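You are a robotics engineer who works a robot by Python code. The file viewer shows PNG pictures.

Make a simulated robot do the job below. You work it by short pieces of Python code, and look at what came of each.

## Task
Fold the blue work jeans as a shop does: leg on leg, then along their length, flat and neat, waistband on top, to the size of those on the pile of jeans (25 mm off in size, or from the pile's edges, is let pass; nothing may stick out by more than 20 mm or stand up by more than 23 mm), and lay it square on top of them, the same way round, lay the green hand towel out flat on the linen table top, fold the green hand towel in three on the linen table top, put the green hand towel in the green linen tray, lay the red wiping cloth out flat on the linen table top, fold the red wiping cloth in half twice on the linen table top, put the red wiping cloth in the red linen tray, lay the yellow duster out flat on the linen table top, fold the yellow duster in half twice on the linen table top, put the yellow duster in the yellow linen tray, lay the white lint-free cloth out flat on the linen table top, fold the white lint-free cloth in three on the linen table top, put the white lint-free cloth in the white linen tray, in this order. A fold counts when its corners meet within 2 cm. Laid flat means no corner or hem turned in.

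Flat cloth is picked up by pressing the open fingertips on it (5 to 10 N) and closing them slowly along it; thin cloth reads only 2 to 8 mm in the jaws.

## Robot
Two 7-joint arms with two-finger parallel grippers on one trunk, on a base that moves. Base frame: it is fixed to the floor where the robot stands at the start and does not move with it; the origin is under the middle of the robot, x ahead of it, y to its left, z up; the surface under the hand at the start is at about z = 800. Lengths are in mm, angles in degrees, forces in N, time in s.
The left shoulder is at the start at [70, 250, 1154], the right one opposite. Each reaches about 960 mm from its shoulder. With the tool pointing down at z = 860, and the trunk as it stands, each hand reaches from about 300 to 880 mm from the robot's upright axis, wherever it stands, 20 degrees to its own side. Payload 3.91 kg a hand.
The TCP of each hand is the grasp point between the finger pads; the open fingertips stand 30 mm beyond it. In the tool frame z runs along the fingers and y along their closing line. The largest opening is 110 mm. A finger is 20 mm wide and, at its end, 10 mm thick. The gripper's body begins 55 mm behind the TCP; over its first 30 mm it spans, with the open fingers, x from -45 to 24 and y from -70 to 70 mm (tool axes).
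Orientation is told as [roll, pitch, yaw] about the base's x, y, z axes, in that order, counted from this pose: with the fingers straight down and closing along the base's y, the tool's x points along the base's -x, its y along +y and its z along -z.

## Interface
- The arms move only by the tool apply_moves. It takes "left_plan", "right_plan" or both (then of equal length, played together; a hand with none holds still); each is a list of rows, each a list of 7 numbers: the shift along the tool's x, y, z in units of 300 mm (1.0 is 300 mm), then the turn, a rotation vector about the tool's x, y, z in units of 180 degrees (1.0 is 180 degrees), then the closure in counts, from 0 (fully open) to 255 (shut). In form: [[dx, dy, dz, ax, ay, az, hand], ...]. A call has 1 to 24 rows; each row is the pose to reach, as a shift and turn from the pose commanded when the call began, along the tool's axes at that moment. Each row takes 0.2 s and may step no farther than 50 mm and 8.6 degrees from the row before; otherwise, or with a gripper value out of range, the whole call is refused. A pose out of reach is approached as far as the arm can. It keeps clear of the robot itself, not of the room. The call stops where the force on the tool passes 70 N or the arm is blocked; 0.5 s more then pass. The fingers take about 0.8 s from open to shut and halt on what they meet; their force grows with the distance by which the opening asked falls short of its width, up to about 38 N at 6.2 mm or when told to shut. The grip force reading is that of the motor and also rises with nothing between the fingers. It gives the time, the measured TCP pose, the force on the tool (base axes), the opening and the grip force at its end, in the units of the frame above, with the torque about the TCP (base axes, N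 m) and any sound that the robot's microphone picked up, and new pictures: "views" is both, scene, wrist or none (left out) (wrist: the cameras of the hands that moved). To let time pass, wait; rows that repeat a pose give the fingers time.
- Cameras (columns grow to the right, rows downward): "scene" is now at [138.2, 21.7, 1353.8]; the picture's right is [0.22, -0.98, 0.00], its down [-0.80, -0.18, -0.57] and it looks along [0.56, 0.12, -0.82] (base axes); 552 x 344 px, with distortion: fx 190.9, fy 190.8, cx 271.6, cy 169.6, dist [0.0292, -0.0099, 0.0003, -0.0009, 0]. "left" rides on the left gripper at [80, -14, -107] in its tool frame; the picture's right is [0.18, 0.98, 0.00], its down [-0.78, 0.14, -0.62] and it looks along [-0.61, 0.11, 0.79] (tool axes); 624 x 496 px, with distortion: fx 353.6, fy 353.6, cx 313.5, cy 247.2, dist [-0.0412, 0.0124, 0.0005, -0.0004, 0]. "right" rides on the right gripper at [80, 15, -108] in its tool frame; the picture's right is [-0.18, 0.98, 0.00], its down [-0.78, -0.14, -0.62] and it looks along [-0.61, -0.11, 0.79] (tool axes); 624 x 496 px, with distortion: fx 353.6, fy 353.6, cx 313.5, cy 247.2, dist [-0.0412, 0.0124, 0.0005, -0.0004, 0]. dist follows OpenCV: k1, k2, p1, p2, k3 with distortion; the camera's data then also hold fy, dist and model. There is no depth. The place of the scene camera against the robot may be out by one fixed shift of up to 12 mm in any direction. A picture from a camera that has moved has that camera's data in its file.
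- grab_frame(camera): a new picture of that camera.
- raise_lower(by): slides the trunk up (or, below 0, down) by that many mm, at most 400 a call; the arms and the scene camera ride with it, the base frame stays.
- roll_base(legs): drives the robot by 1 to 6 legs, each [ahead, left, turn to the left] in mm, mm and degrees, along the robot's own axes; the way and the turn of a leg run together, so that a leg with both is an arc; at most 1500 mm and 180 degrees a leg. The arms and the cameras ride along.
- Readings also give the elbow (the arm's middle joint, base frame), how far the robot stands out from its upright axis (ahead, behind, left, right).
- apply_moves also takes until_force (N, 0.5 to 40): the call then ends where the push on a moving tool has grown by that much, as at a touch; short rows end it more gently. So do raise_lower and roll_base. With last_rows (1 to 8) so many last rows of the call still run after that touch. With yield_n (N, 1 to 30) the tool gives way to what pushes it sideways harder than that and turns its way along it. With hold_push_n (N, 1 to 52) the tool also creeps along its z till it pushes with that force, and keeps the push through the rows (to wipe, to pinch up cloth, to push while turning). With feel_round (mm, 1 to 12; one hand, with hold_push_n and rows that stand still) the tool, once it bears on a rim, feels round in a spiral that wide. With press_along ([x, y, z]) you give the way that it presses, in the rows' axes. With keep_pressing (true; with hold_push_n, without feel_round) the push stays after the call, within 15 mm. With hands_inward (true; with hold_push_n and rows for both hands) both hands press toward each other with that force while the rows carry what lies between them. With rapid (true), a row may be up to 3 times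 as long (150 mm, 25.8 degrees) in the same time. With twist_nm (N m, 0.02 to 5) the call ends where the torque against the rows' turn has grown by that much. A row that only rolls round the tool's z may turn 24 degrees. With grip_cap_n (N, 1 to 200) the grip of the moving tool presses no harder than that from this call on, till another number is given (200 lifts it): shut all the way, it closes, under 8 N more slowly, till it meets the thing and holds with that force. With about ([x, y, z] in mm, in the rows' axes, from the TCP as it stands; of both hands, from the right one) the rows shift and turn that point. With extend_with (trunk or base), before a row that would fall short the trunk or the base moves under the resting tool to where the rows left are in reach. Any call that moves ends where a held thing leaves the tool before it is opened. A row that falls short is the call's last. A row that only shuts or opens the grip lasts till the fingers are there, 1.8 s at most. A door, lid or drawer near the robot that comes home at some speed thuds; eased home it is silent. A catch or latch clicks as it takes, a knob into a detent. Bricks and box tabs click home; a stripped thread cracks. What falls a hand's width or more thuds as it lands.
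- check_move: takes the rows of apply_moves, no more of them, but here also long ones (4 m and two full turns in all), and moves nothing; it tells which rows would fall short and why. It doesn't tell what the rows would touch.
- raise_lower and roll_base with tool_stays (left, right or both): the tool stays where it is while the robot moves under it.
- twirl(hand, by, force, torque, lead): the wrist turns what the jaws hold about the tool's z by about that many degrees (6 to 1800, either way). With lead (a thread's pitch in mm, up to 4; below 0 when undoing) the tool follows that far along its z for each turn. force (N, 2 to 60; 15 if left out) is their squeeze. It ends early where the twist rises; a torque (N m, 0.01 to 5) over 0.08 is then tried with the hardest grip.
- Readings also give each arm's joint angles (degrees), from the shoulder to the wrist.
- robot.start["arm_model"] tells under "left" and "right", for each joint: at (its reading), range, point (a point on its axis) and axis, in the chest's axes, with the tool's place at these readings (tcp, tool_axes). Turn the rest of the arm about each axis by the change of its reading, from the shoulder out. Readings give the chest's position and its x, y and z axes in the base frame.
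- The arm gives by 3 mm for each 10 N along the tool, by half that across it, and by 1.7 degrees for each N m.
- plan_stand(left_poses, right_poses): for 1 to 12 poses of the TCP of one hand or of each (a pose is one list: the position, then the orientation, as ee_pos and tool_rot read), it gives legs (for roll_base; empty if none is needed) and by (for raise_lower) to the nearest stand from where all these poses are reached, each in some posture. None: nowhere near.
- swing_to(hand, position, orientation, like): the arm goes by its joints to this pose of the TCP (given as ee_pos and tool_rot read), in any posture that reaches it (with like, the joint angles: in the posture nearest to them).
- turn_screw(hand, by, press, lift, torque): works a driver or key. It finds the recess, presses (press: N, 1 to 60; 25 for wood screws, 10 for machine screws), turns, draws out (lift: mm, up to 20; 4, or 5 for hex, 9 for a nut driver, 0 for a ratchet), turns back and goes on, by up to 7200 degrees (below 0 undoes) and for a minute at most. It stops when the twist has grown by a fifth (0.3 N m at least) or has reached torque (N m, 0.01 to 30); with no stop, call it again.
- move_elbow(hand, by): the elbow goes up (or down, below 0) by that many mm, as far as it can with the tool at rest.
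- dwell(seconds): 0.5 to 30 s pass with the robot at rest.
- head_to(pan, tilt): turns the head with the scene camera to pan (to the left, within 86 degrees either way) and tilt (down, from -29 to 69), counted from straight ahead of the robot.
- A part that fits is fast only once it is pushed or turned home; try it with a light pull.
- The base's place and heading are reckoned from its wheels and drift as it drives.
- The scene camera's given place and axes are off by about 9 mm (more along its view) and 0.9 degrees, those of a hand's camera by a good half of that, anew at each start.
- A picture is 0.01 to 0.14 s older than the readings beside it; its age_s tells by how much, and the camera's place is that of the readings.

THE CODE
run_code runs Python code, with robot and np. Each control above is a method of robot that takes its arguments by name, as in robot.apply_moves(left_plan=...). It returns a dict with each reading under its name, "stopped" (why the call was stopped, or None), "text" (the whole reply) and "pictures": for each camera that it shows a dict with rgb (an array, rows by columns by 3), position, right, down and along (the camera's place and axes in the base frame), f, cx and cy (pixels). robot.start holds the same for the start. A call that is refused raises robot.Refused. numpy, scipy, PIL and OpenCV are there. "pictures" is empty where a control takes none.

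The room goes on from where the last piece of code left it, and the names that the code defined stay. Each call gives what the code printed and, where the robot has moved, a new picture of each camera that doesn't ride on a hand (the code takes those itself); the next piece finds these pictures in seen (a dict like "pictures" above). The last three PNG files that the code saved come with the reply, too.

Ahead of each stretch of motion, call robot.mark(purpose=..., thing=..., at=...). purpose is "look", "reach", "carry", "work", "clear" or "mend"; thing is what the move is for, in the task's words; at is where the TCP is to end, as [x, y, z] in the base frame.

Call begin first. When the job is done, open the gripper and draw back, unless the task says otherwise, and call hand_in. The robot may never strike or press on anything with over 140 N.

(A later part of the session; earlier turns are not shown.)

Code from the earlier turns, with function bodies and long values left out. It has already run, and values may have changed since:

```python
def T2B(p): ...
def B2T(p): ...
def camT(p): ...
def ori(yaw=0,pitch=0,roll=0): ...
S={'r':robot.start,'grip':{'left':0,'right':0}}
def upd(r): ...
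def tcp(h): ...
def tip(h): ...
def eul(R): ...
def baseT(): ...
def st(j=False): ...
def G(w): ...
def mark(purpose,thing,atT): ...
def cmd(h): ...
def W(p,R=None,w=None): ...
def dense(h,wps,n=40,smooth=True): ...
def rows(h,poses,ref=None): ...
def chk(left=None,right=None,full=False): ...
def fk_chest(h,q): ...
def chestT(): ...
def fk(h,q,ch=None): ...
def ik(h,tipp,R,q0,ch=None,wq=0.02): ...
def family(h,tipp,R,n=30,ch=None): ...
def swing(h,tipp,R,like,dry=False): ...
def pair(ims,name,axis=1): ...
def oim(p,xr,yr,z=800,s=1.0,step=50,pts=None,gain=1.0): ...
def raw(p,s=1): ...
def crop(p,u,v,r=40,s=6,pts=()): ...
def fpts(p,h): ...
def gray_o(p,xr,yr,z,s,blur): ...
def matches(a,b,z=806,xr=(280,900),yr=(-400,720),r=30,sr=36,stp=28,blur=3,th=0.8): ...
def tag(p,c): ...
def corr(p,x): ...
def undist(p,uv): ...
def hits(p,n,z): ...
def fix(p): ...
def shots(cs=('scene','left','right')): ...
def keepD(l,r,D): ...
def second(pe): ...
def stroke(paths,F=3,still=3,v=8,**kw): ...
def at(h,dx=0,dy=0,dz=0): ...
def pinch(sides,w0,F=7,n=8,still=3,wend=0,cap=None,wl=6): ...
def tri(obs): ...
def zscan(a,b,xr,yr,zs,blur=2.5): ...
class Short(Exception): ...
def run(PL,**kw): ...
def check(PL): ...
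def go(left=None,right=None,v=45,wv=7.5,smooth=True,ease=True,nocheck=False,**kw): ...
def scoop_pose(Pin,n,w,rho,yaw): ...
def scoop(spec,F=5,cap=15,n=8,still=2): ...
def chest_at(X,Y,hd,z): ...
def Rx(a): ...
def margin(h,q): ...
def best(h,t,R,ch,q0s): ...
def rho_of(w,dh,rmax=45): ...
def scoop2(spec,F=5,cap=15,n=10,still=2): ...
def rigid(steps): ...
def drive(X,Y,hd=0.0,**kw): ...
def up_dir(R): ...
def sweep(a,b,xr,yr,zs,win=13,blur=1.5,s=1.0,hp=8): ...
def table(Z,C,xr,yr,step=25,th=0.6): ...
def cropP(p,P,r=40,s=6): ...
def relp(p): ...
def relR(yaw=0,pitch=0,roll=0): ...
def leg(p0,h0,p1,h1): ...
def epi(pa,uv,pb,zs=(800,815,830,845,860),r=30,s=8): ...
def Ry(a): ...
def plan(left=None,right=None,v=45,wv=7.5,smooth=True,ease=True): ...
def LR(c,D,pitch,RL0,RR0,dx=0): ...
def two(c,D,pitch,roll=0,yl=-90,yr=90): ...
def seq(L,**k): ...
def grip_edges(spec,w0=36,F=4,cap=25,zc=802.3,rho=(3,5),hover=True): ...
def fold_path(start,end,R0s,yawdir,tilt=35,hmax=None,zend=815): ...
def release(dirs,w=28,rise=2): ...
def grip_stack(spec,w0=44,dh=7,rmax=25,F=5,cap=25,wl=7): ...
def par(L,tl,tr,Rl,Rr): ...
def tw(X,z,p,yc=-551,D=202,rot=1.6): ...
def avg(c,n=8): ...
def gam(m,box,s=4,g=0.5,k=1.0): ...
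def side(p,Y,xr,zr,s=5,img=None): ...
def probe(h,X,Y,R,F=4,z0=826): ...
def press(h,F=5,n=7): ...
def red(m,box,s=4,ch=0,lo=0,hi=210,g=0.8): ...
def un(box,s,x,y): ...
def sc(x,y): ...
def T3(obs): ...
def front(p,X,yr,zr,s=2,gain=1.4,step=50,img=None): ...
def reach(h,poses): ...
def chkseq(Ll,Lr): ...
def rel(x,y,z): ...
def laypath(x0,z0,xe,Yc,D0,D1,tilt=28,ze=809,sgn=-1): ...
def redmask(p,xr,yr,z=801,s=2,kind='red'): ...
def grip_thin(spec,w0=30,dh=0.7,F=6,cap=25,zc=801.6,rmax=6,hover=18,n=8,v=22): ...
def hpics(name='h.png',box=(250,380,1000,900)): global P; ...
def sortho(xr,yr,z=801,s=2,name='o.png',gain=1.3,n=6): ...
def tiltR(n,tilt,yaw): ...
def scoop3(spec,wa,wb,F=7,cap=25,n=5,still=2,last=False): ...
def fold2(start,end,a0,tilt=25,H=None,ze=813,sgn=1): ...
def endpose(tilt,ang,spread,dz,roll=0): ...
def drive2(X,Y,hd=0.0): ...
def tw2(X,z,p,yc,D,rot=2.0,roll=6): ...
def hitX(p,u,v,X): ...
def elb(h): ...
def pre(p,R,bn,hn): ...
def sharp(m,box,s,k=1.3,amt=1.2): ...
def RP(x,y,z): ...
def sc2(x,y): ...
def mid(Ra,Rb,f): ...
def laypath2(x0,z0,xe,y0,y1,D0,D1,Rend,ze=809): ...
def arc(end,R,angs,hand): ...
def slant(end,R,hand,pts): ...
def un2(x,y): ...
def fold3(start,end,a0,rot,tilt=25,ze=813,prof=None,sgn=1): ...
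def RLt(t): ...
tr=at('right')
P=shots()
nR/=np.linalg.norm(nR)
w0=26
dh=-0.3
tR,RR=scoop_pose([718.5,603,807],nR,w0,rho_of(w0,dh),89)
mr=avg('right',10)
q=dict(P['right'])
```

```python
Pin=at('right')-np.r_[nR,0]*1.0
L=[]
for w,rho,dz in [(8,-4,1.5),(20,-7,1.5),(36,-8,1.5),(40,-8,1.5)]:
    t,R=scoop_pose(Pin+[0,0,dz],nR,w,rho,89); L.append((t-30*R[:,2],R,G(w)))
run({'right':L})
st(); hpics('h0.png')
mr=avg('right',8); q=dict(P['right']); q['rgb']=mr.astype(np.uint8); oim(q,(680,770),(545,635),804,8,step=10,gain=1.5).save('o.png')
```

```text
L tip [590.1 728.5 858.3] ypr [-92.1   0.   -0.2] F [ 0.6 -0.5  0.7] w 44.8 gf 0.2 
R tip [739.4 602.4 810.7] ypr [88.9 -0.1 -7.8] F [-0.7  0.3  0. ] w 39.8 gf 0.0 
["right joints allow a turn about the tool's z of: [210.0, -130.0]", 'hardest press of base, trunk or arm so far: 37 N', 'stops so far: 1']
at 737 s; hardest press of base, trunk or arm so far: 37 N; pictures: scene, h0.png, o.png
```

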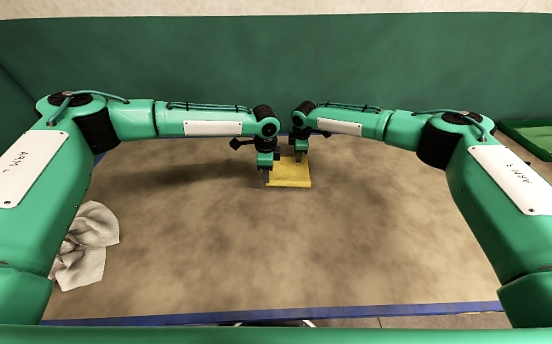

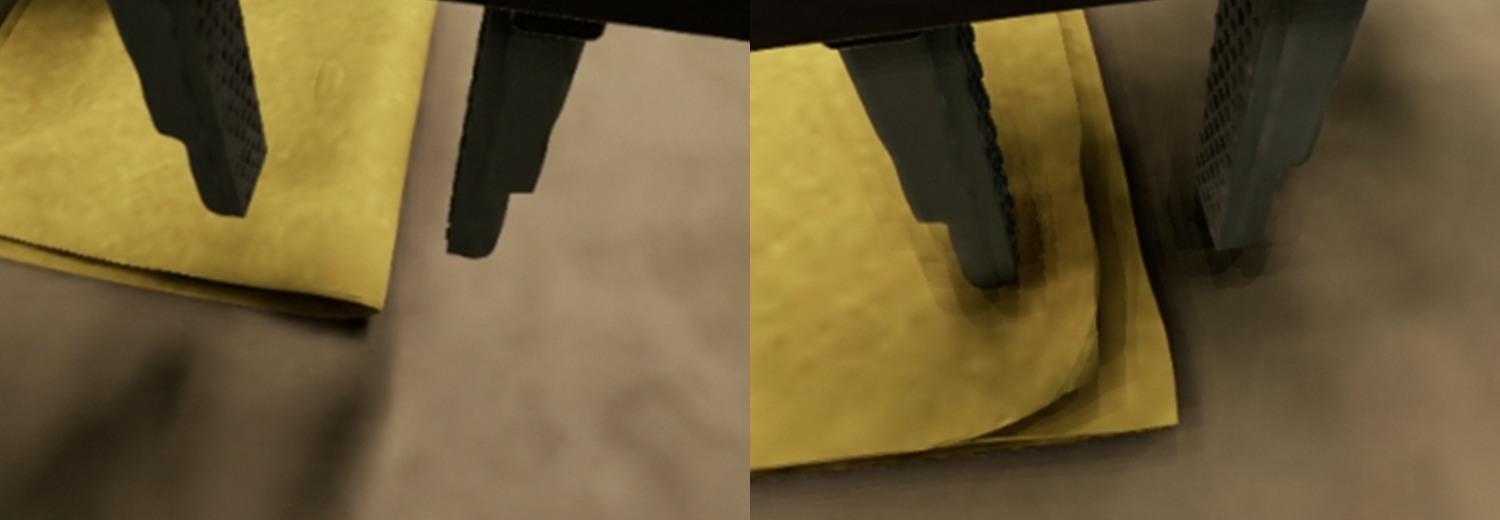

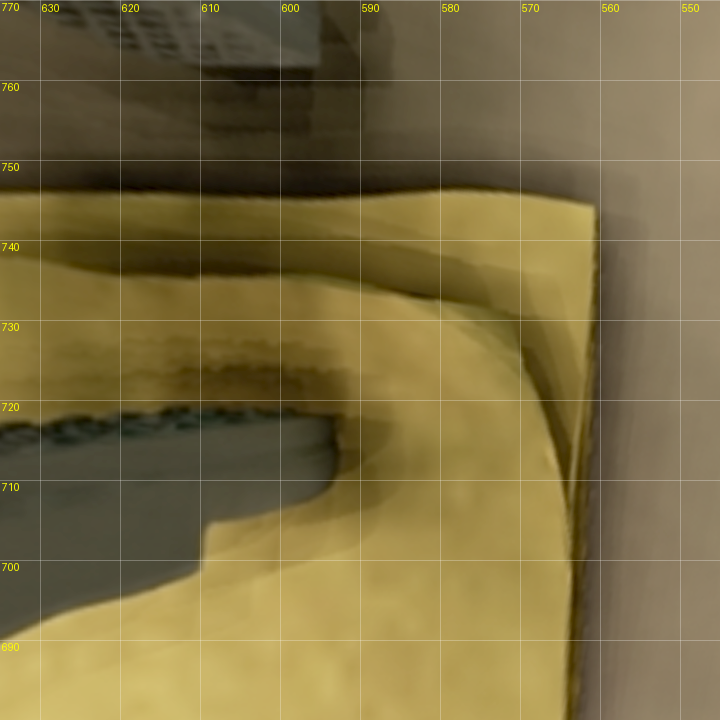

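```python
gam(mr,(230,300,360,420),8,0.8,1.7).save('z1.png'); print(np.round(P['right']['position']))
```

```text
[709. 528. 939.]
at 737 s; hardest press of base, trunk or arm so far: 37 N; pictures: z1.png
```

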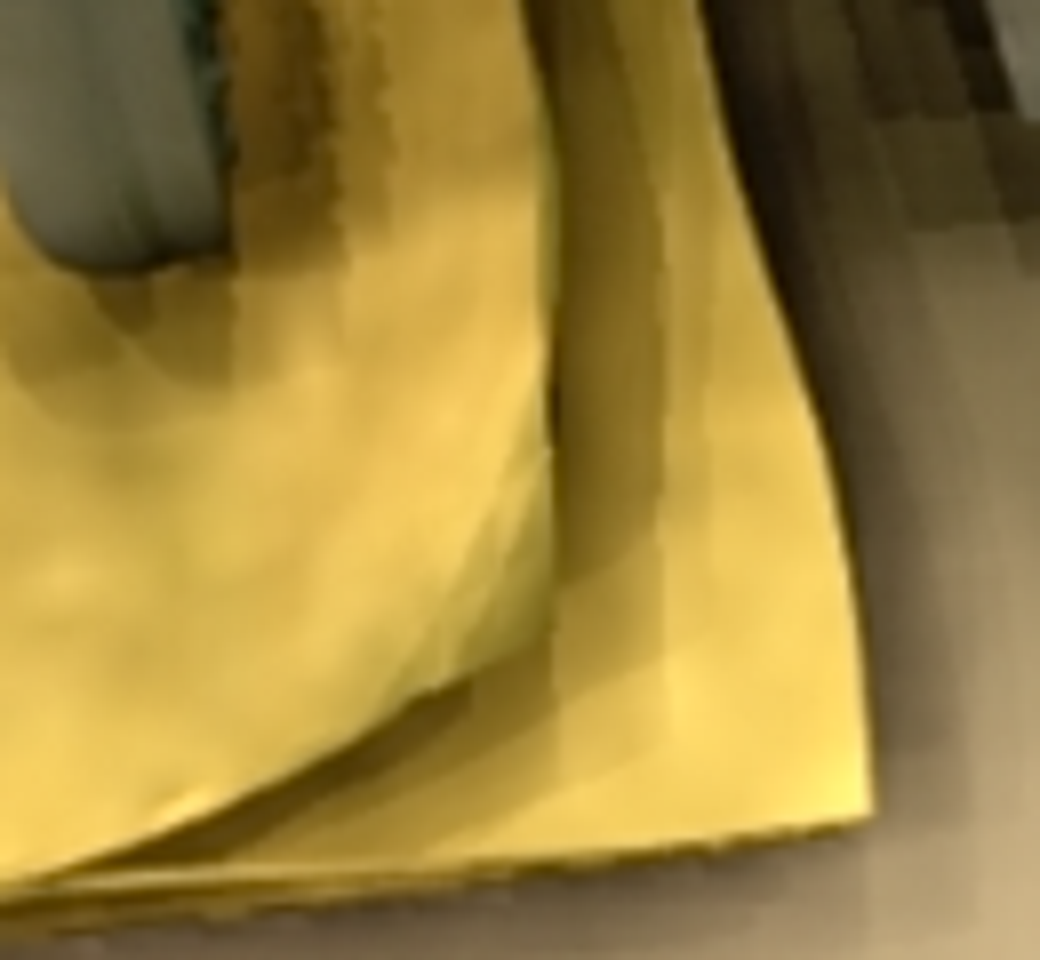

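```python
mark('mend','yellow duster',[721,578,835])
go(None,[W(at('right',0,0,14),None,38),W([737,575,828],ori(62),6),W([735,566,820],ori(50),0)],v=16)
P=shots(('right',)); mr=avg('right',6); gam(mr,(230,260,400,410),6,0.8,1.5).save('z1.png')
q=dict(P['right']); q['rgb']=mr.astype(np.uint8); oim(q,(680,770),(545,635),804,8,step=10,gain=1.5).save('o.png'); st()
```

```text
L tip [590.  728.3 858.3] ypr [-92.1   0.   -0.2] F [ 0.8  0.8 -0.6] w 44.8 gf 0.1 
R tip [735.  565.1 819.6] ypr [50.2 -0.2 -0.3] F [ 0.5  0.1 -1.1] w 0.2 gf 23.9 
["right joints allow a turn about the tool's z of: [180.0, -160.0]", 'hardest press of base, trunk or arm so far: 37 N', 'stops so far: 1']
at 739 s; hardest press of base, trunk or arm so far: 37 N; pictures: scene, z1.png, o.png
```

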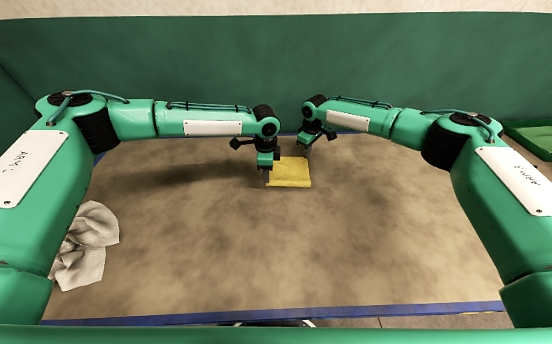

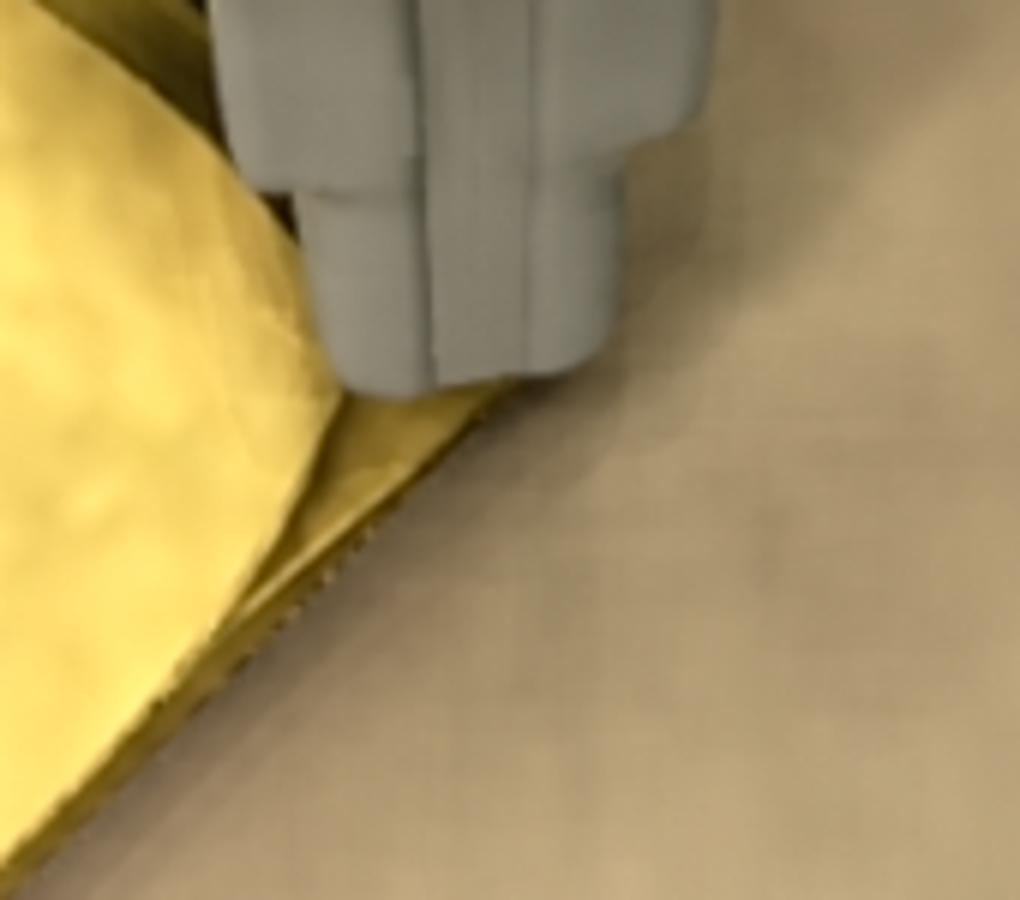

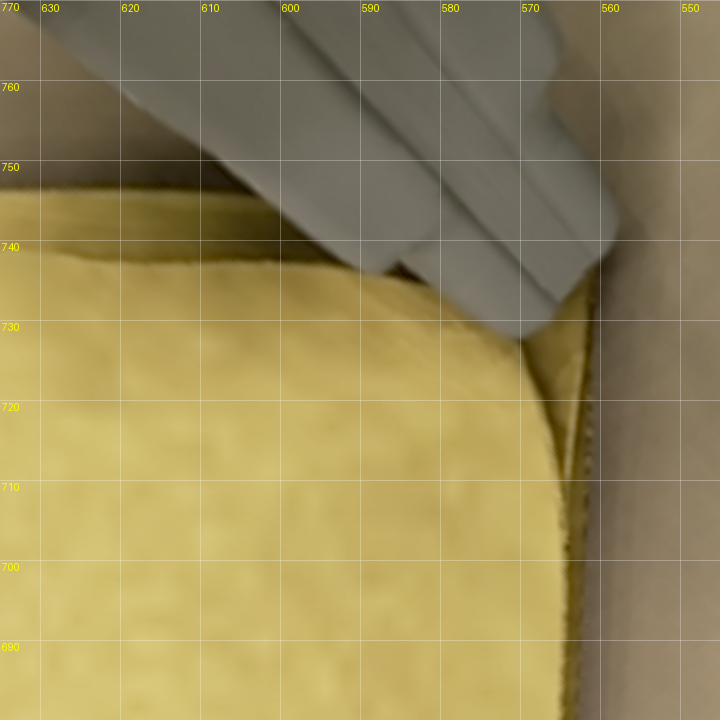

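```python
go(None,[W([729.5,570.5,812.5]),W([721.5,578,806])],v=5,ease=False)
press('right',F=8,n=10)
mr=avg('right',6); gam(mr,(230,260,400,410),6,0.8,1.5).save('z1.png')
tr=at('right')
go(None,[W(tr+[0,0,14],None,0),W([715,575,845],ori(75),44)],v=18)
P=shots(('right',)); mr=avg('right',6); gam(mr,(250,260,420,410),6,0.8,1.5).save('z2.png')
q=dict(P['right']); q['rgb']=mr.astype(np.uint8); oim(q,(680,770),(545,635),804,8,step=10,gain=1.4).save('o.png'); print(np.round(q['position']))
```

```text
right tip [722.1  577.78 803.6 ] F [-2.6 -0.1  8.3]
L tip [589.6 728.4 858.5] ypr [-92.1   0.   -0.2] F [0.3 0.5 0.3] w 44.8 gf 0.1 
R tip [722.1 577.8 803.6] ypr [50.1  0.  -0.2] F [-2.6  0.4  8.3] w 0.2 gf 24.2 
["right joints allow a turn about the tool's z of: [170.0, -160.0]", 'hardest press of base, trunk or arm so far: 37 N', 'stops so far: 1']
[684. 507. 975.]
at 744 s; hardest press of base, trunk or arm so far: 37 N; pictures: scene, z1.png, z2.png, o.png
```

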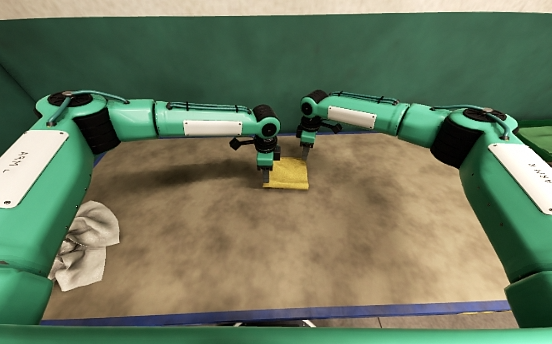

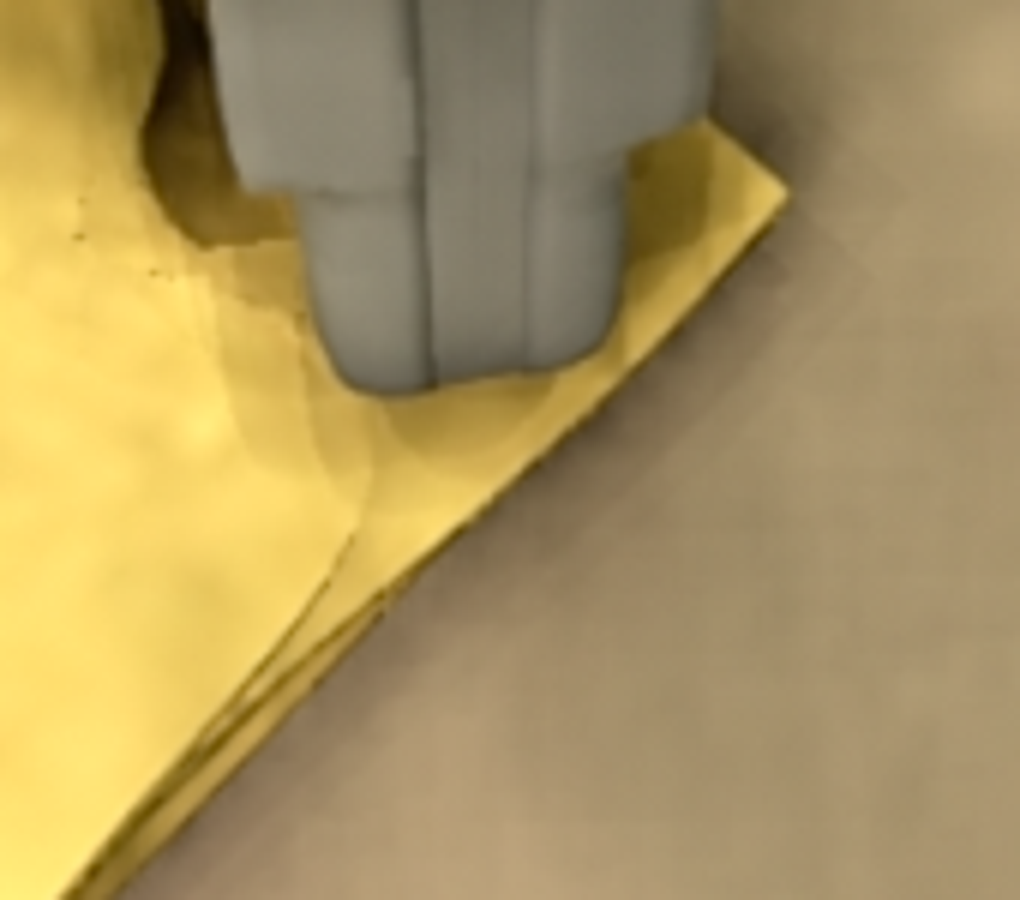

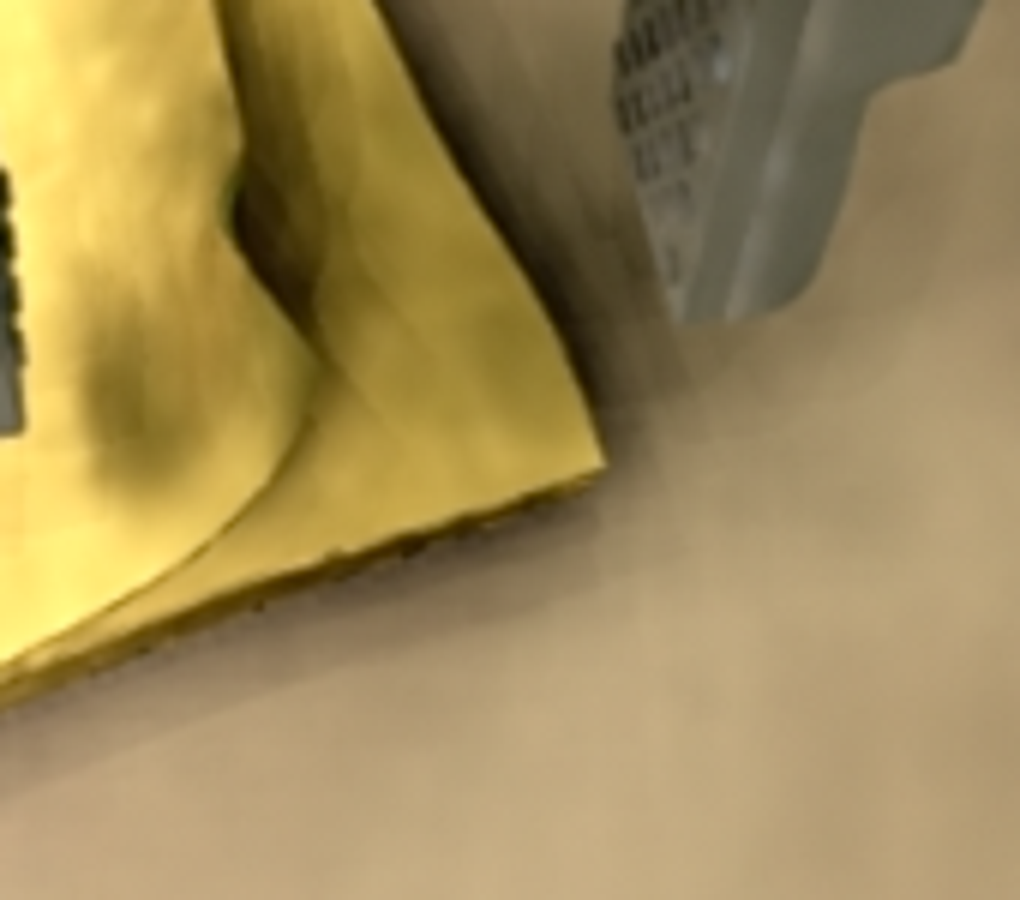

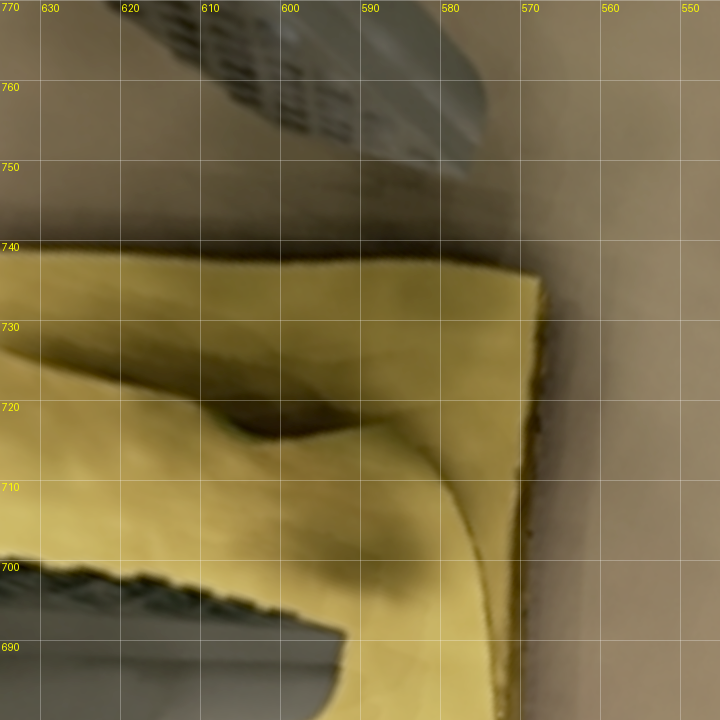

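```python
P=shots()
pair([oim(P['left'],(550,780),(640,800),803,4,step=20),oim(P['right'],(550,780),(540,720),803,4,step=20)],'o.png')
q=sortho((530,790),(540,790),z=804,s=3,name='o2.png')
```

```text
at 744 s; hardest press of base, trunk or arm so far: 37 N; pictures: o.png, o2.png
```

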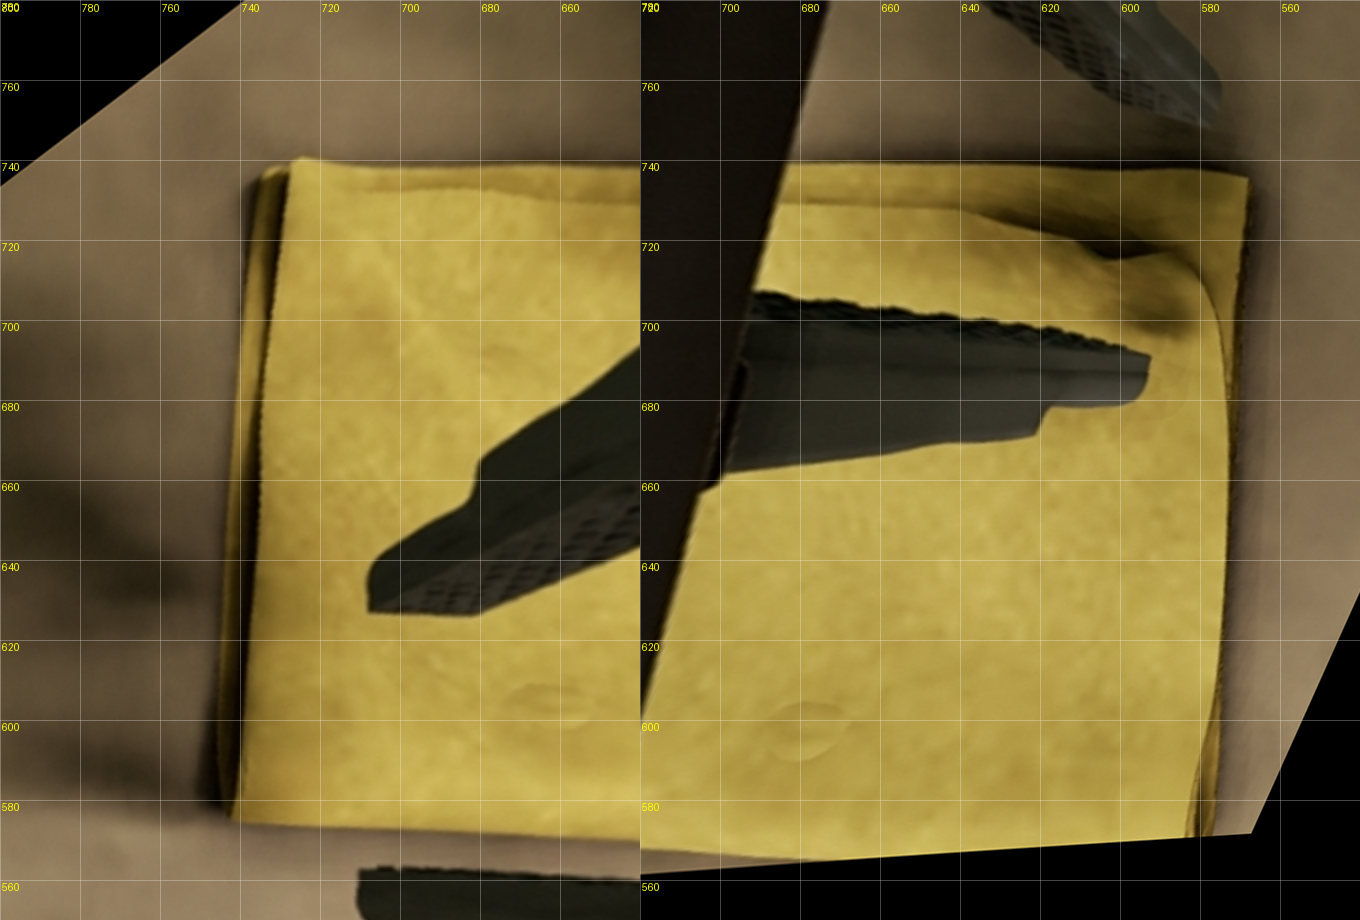

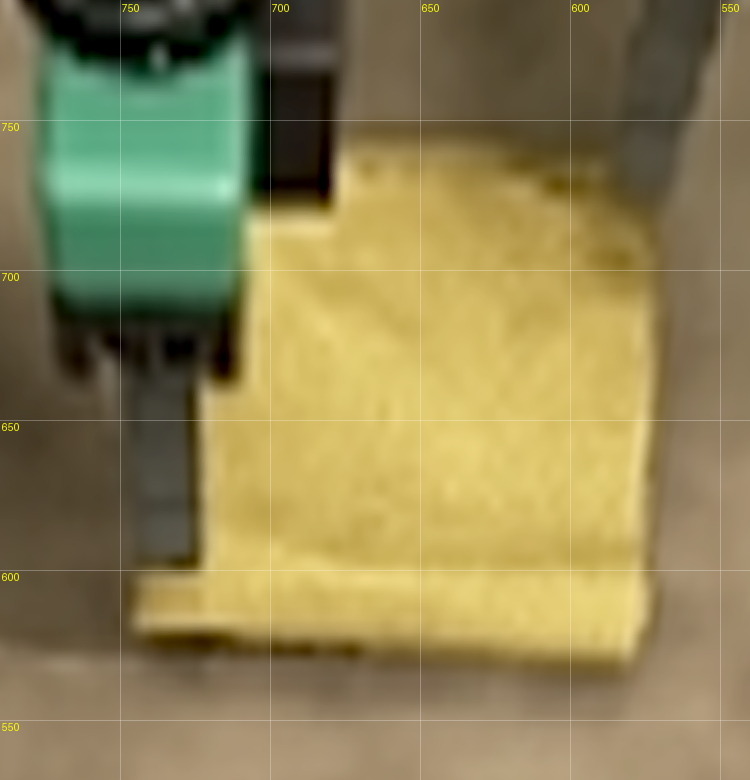

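```python
mark('mend','yellow duster',[698,606,835])
nR=np.array([1.0,-0.06]); nR/=np.linalg.norm(nR); w0=30; dh=-0.3; yawR=86.5
tR,RR=scoop_pose([697.5,607,807],nR,w0,rho_of(w0,dh),yawR)
Ll=[W([680,724,848],ori(-92),10),W([724,718,828],ori(-92),0),W([727,717,808],ori(-92),0)]
Lr=[W(tR+[1,-14,28],ori(82),34),W(tR+[0,0,16],RR,w0),W(tR,RR,w0)]
go(Ll,Lr,v=22)
r=run({'left':[(*cmd('left'),255)]*5},hold_push_n=5,keep_pressing=True)
hpics('h0.png')
scoop3({'right':(nR,dh,14,yawR)},w0,0,F=4,n=5,still=3,last=True)
st(); hpics()
```

```text
L tip [727.8 715.6 804.1] ypr [-91.7   0.    0.2] F [0.9 0.8 5.5] w 0.1 gf 8.7 
R tip [700.2 607.  804.3] ypr [86.7 -0.4 -1.9] F [-0.  -0.2  3.1] w 1.6 gf 29.5 
["right joints allow a turn about the tool's z of: [160.0, -130.0]", 'hardest press of base, trunk or arm so far: 37 N', 'stops so far: 1']
at 750 s; hardest press of base, trunk or arm so far: 37 N; pictures: scene, h0.png, h.png
```

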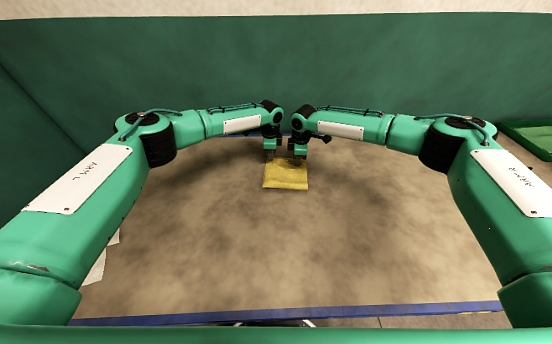

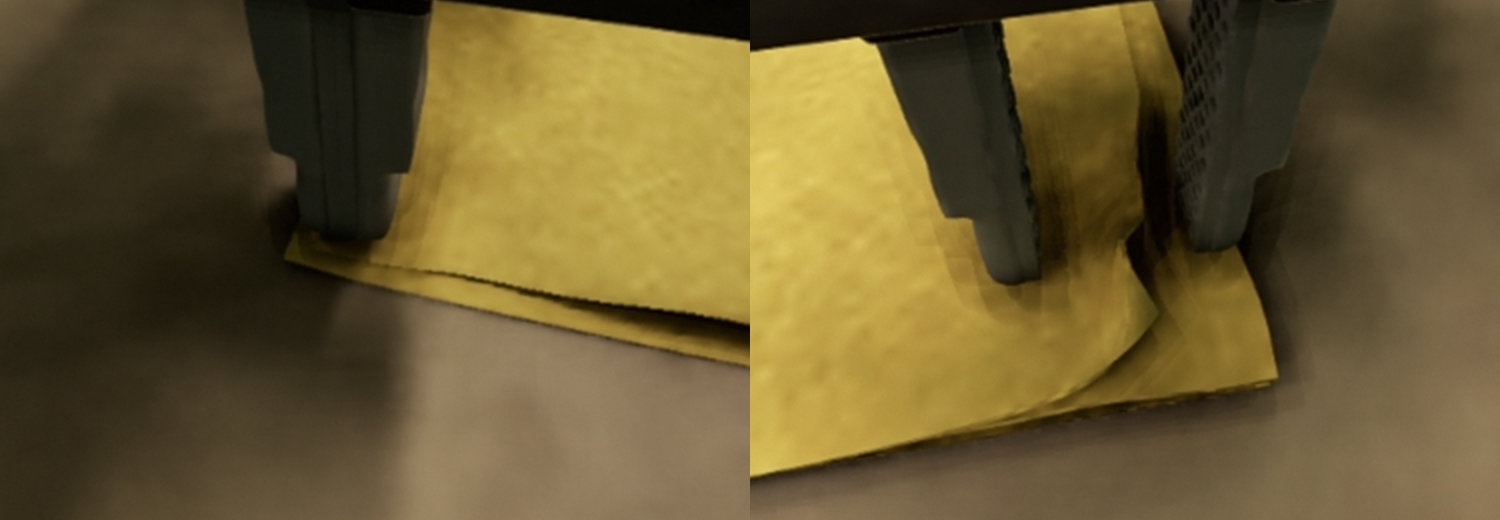

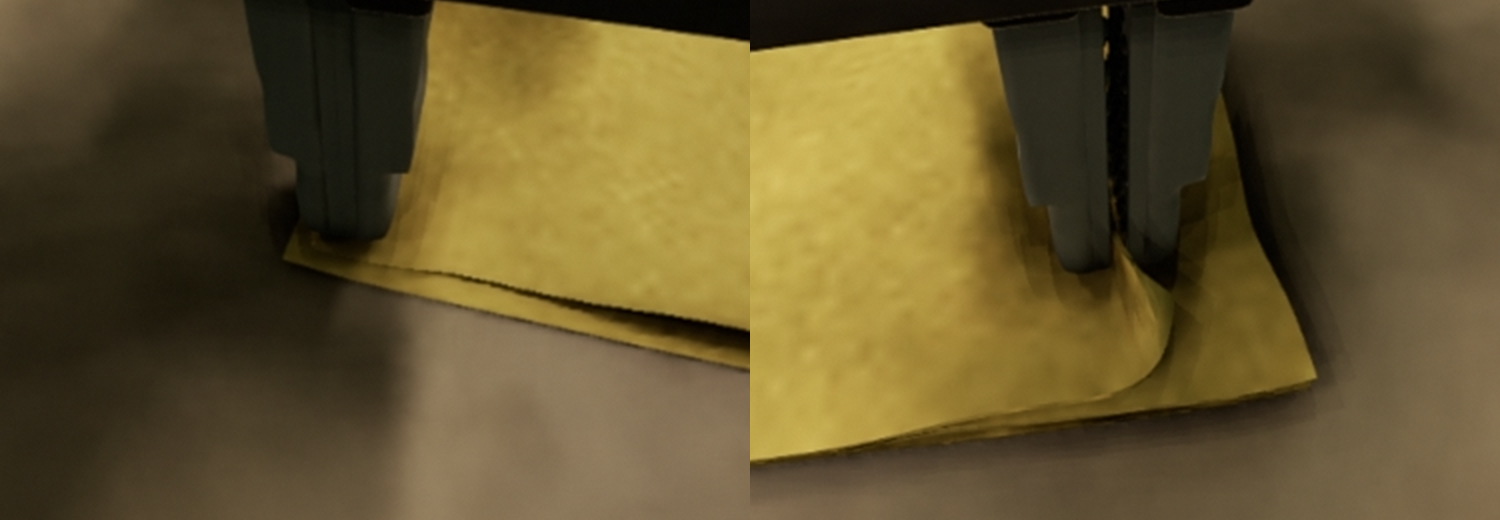

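```python
go(None,[W([702,606,812],tiltR(nR,4,yawR)),W([710,603.5,812],tiltR(nR,6,yawR)),W([713,602.5,807],tiltR(nR,-2,yawR))],v=7,wv=4)
hpics('h0.png')
Pin=at('right')-np.r_[nR,0]*1.0
L=[]
for w,rho,dz in [(8,-4,0),(20,-7,0),(40,-8,0),(46,-8,0)]:
    t,R=scoop_pose(Pin+[0,0,dz],nR,w,rho,yawR); L.append((t-30*R[:,2],R,G(w)))
run({'right':L})
st(); hpics()
mr=avg('right',8); q=dict(P['right']); q['rgb']=mr.astype(np.uint8); oim(q,(680,770),(545,635),804,8,step=10,gain=1.5).save('o.png')
```

```text
L tip [728.  715.7 804.1] ypr [-91.7   0.    0.4] F [0.5 0.4 4.6] w 0.1 gf 9.2 
R tip [733.6 601.4 809.6] ypr [86.4  0.  -8.3] F [-1.3 -0.9  1.9] w 46.7 gf 0.1 
["right joints allow a turn about the tool's z of: [150.0, -130.0]", 'hardest press of base, trunk or arm so far: 37 N', 'stops so far: 1']
at 753 s; hardest press of base, trunk or arm so far: 37 N; pictures: scene, h0.png, h.png, o.png
```

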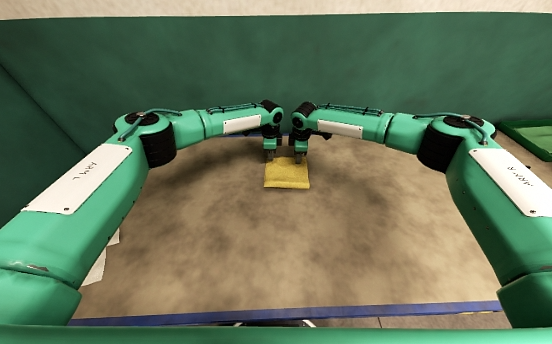

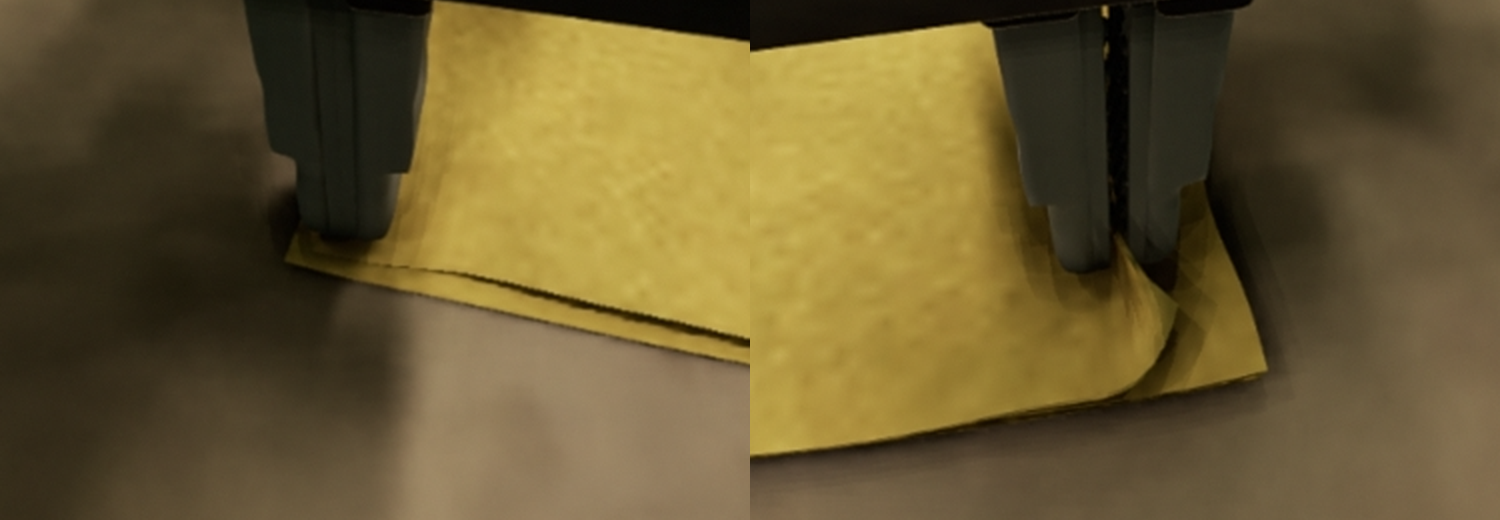

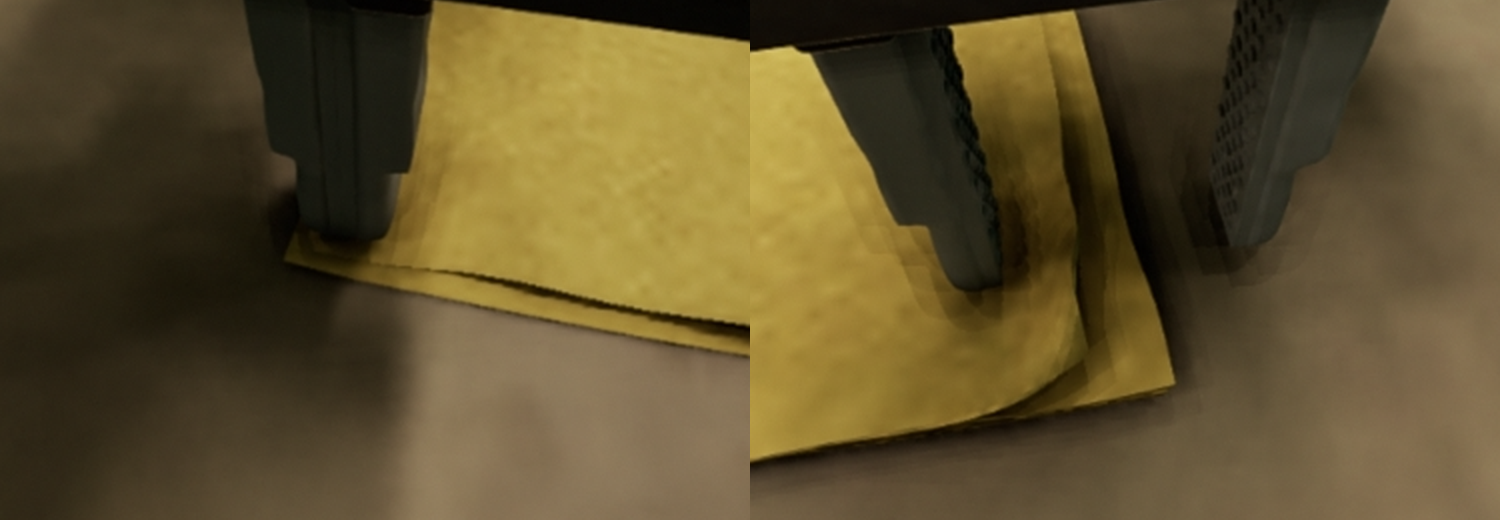

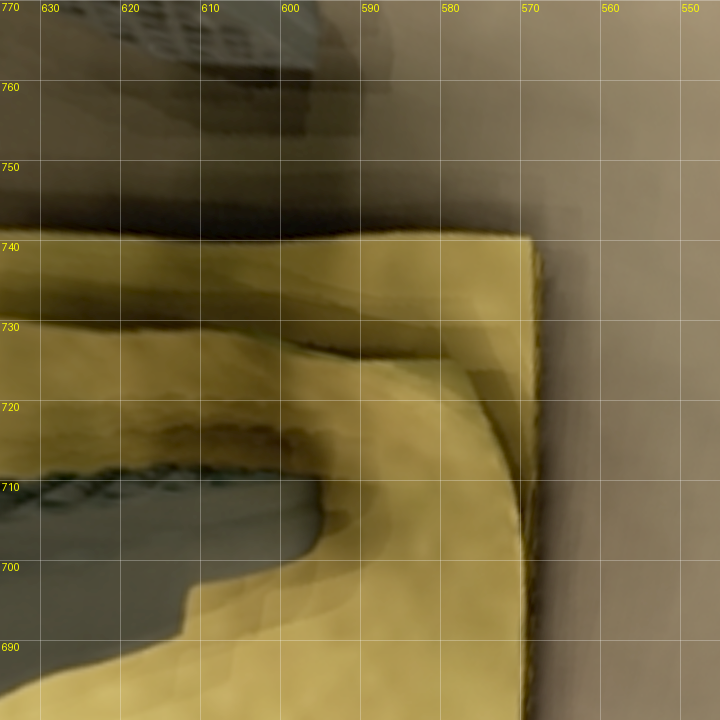

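```python
mark('mend','yellow duster',[720,580,837])
L=[]
for w,rho,dz in [(34,-4,0),(24,-2,0),(14,0,0),(6,0,0.5),(6,0,1)]:
    t,R=scoop_pose(Pin+[0,0,dz],nR,w,rho,yawR); L.append((t-30*R[:,2],R,G(w)))
run({'right':L})
hpics('h0.png')
go(None,[W([715,592,808.5],ori(76),6),W([718,584,808.5],ori(60),6),W([721.5,578.5,808],ori(50),6)],v=6,wv=5,ease=False)
st(); hpics()
mr=avg('right',8); gam(mr,(250,260,400,400),7,0.8,1.6).save('z1.png')
```

```text
L tip [727.9 715.5 804.1] ypr [-91.9  -0.    0.4] F [ 1.6 -0.4  4.5] w 0.1 gf 9.9 
R tip [721.9 577.7 806.5] ypr [49.7  0.   0. ] F [0.2 0.6 1.4] w 6.0 gf 0.3 
["right joints allow a turn about the tool's z of: [170.0, -160.0]", 'hardest press of base, trunk or arm so far: 37 N', 'stops so far: 1']
at 757 s; hardest press of base, trunk or arm so far: 37 N; pictures: scene, h0.png, h.png, z1.png
```

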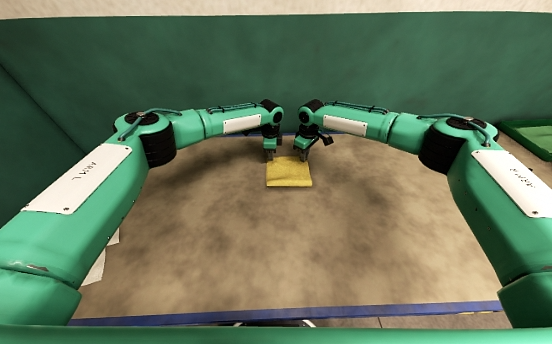

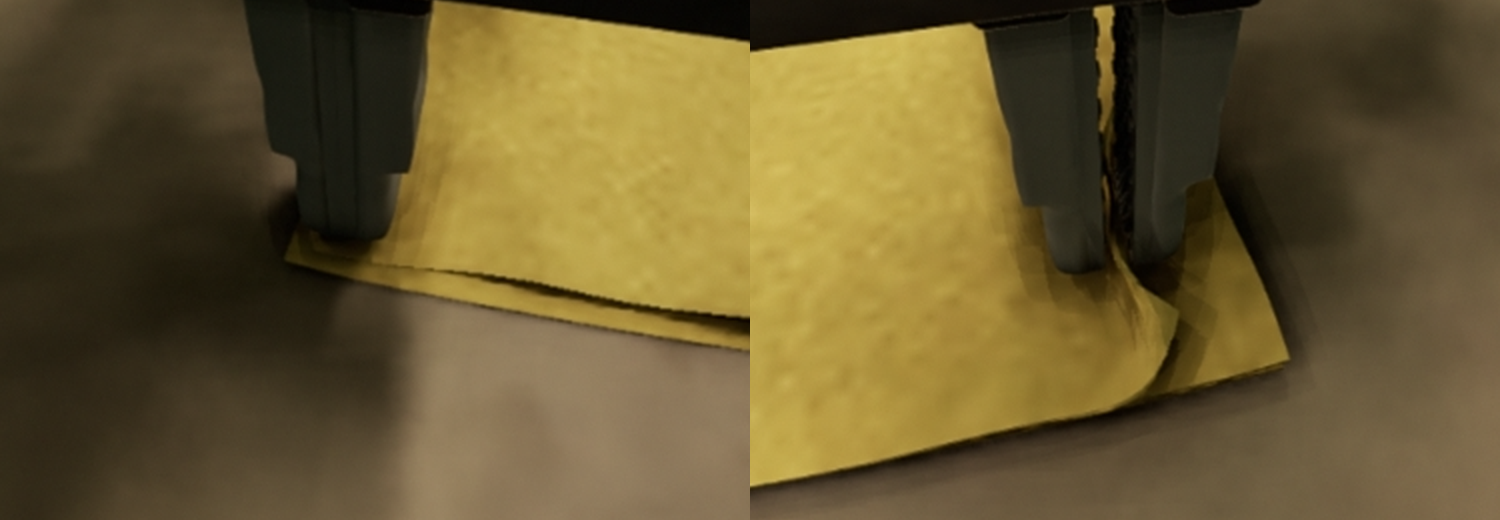

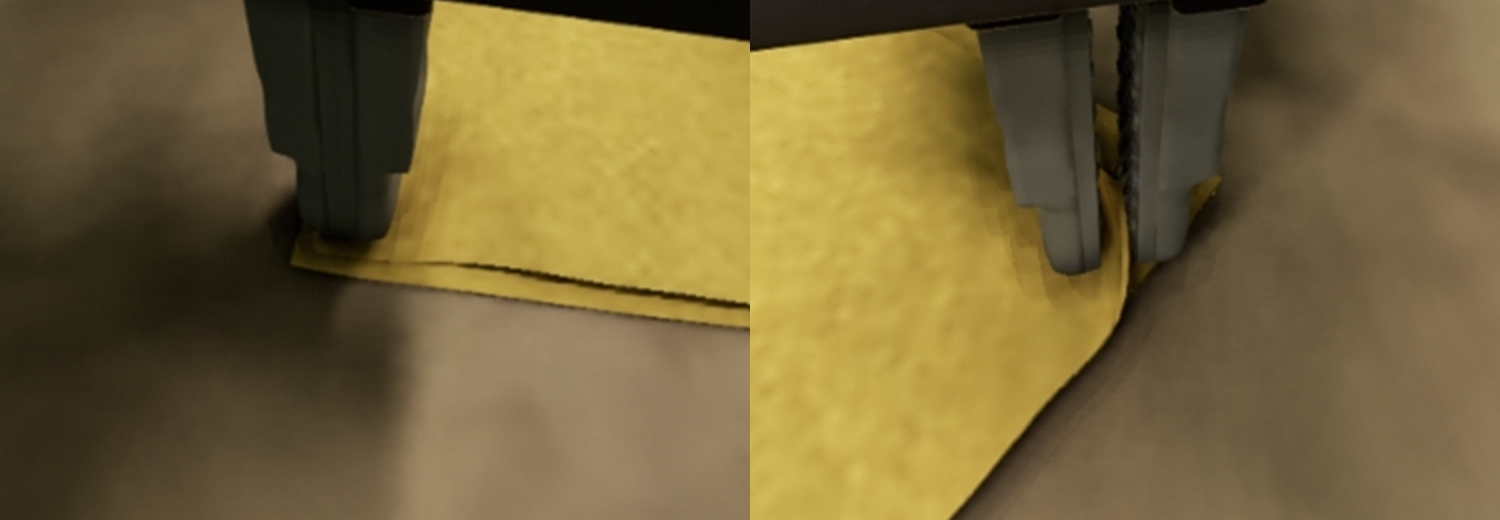

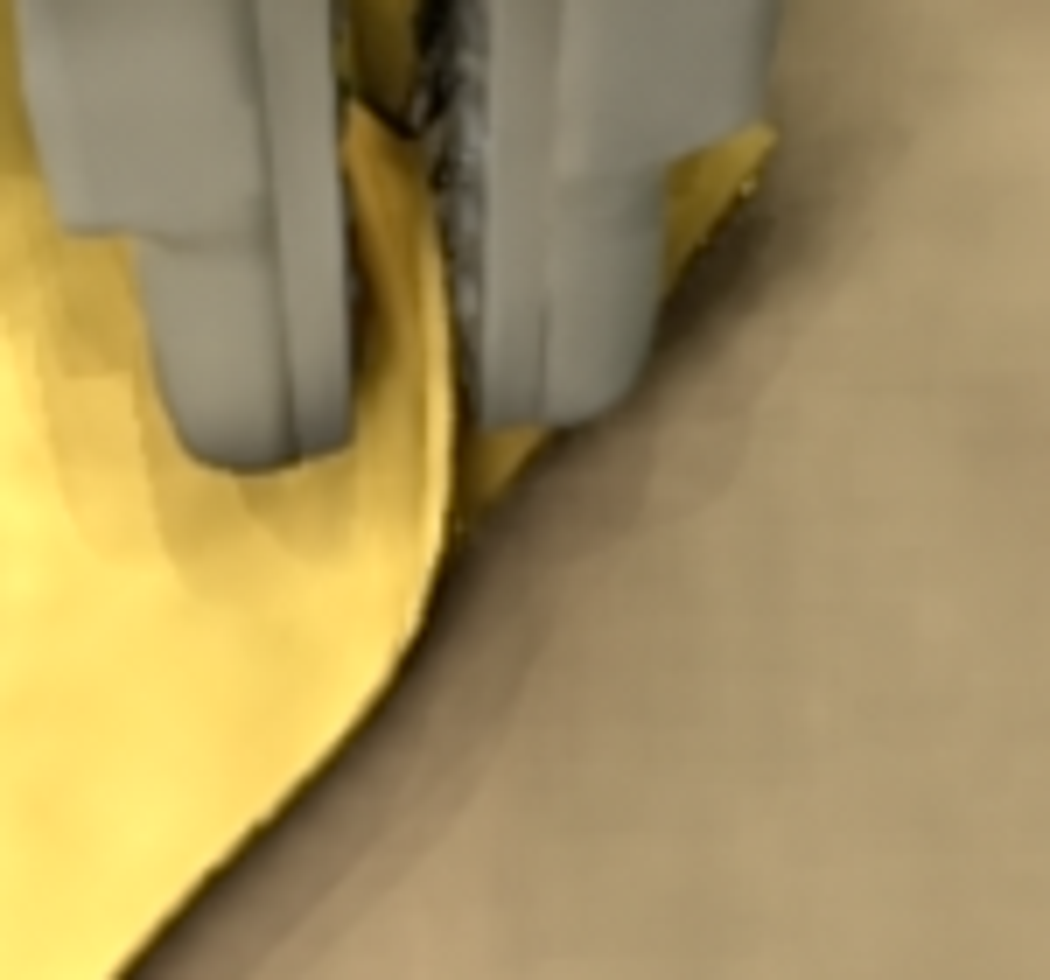

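```python
nR=np.array([np.sin(np.radians(50)),-np.cos(np.radians(50))])
Pin=at('right')-np.r_[nR,0]*3.0
L=[]
for w,rho,dz in [(0,0,0),(0,0,0),(0,0,0)]:
    t,R=scoop_pose(Pin+[0,0,dz]+np.r_[nR,0]*1.0,nR,2,rho,50); L.append((t-30*R[:,2],R,G(w)))
run({'right':L},grip_cap_n=25); print(S['r']['right_gripper_width'])
L=[]
for w,rho,dz in [(8,-3,0.5),(20,-6,1),(36,-7,1),(40,-7,1)]:
    t,R=scoop_pose(Pin+[0,0,dz]+np.r_[nR,0]*1.0,nR,w,rho,50); L.append((t-30*R[:,2],R,G(w)))
run({'right':L})
st(); hpics()
mr=avg('right',8); q=dict(P['right']); q['rgb']=mr.astype(np.uint8); oim(q,(680,770),(545,635),804,8,step=10,gain=1.4).save('o.png'); gam(mr,(210,260,360,400),7,0.8,1.5).save('z1.png'); print(np.round(q['position']))
```

```text
1.8
L tip [728.  715.5 804.1] ypr [-91.9  -0.    0.4] F [0.8 0.  6.6] w 0.1 gf 8.9 
R tip [735.6 564.3 810.9] ypr [50.1  0.  -7.2] F [-0.6  0.8 -0.4] w 40.1 gf 0.0 
["right joints allow a turn about the tool's z of: [170.0, -170.0]", 'hardest press of base, trunk or arm so far: 37 N', 'stops so far: 1']
[668. 526. 942.]
at 759 s; hardest press of base, trunk or arm so far: 37 N; pictures: scene, h.png, o.png, z1.png
```

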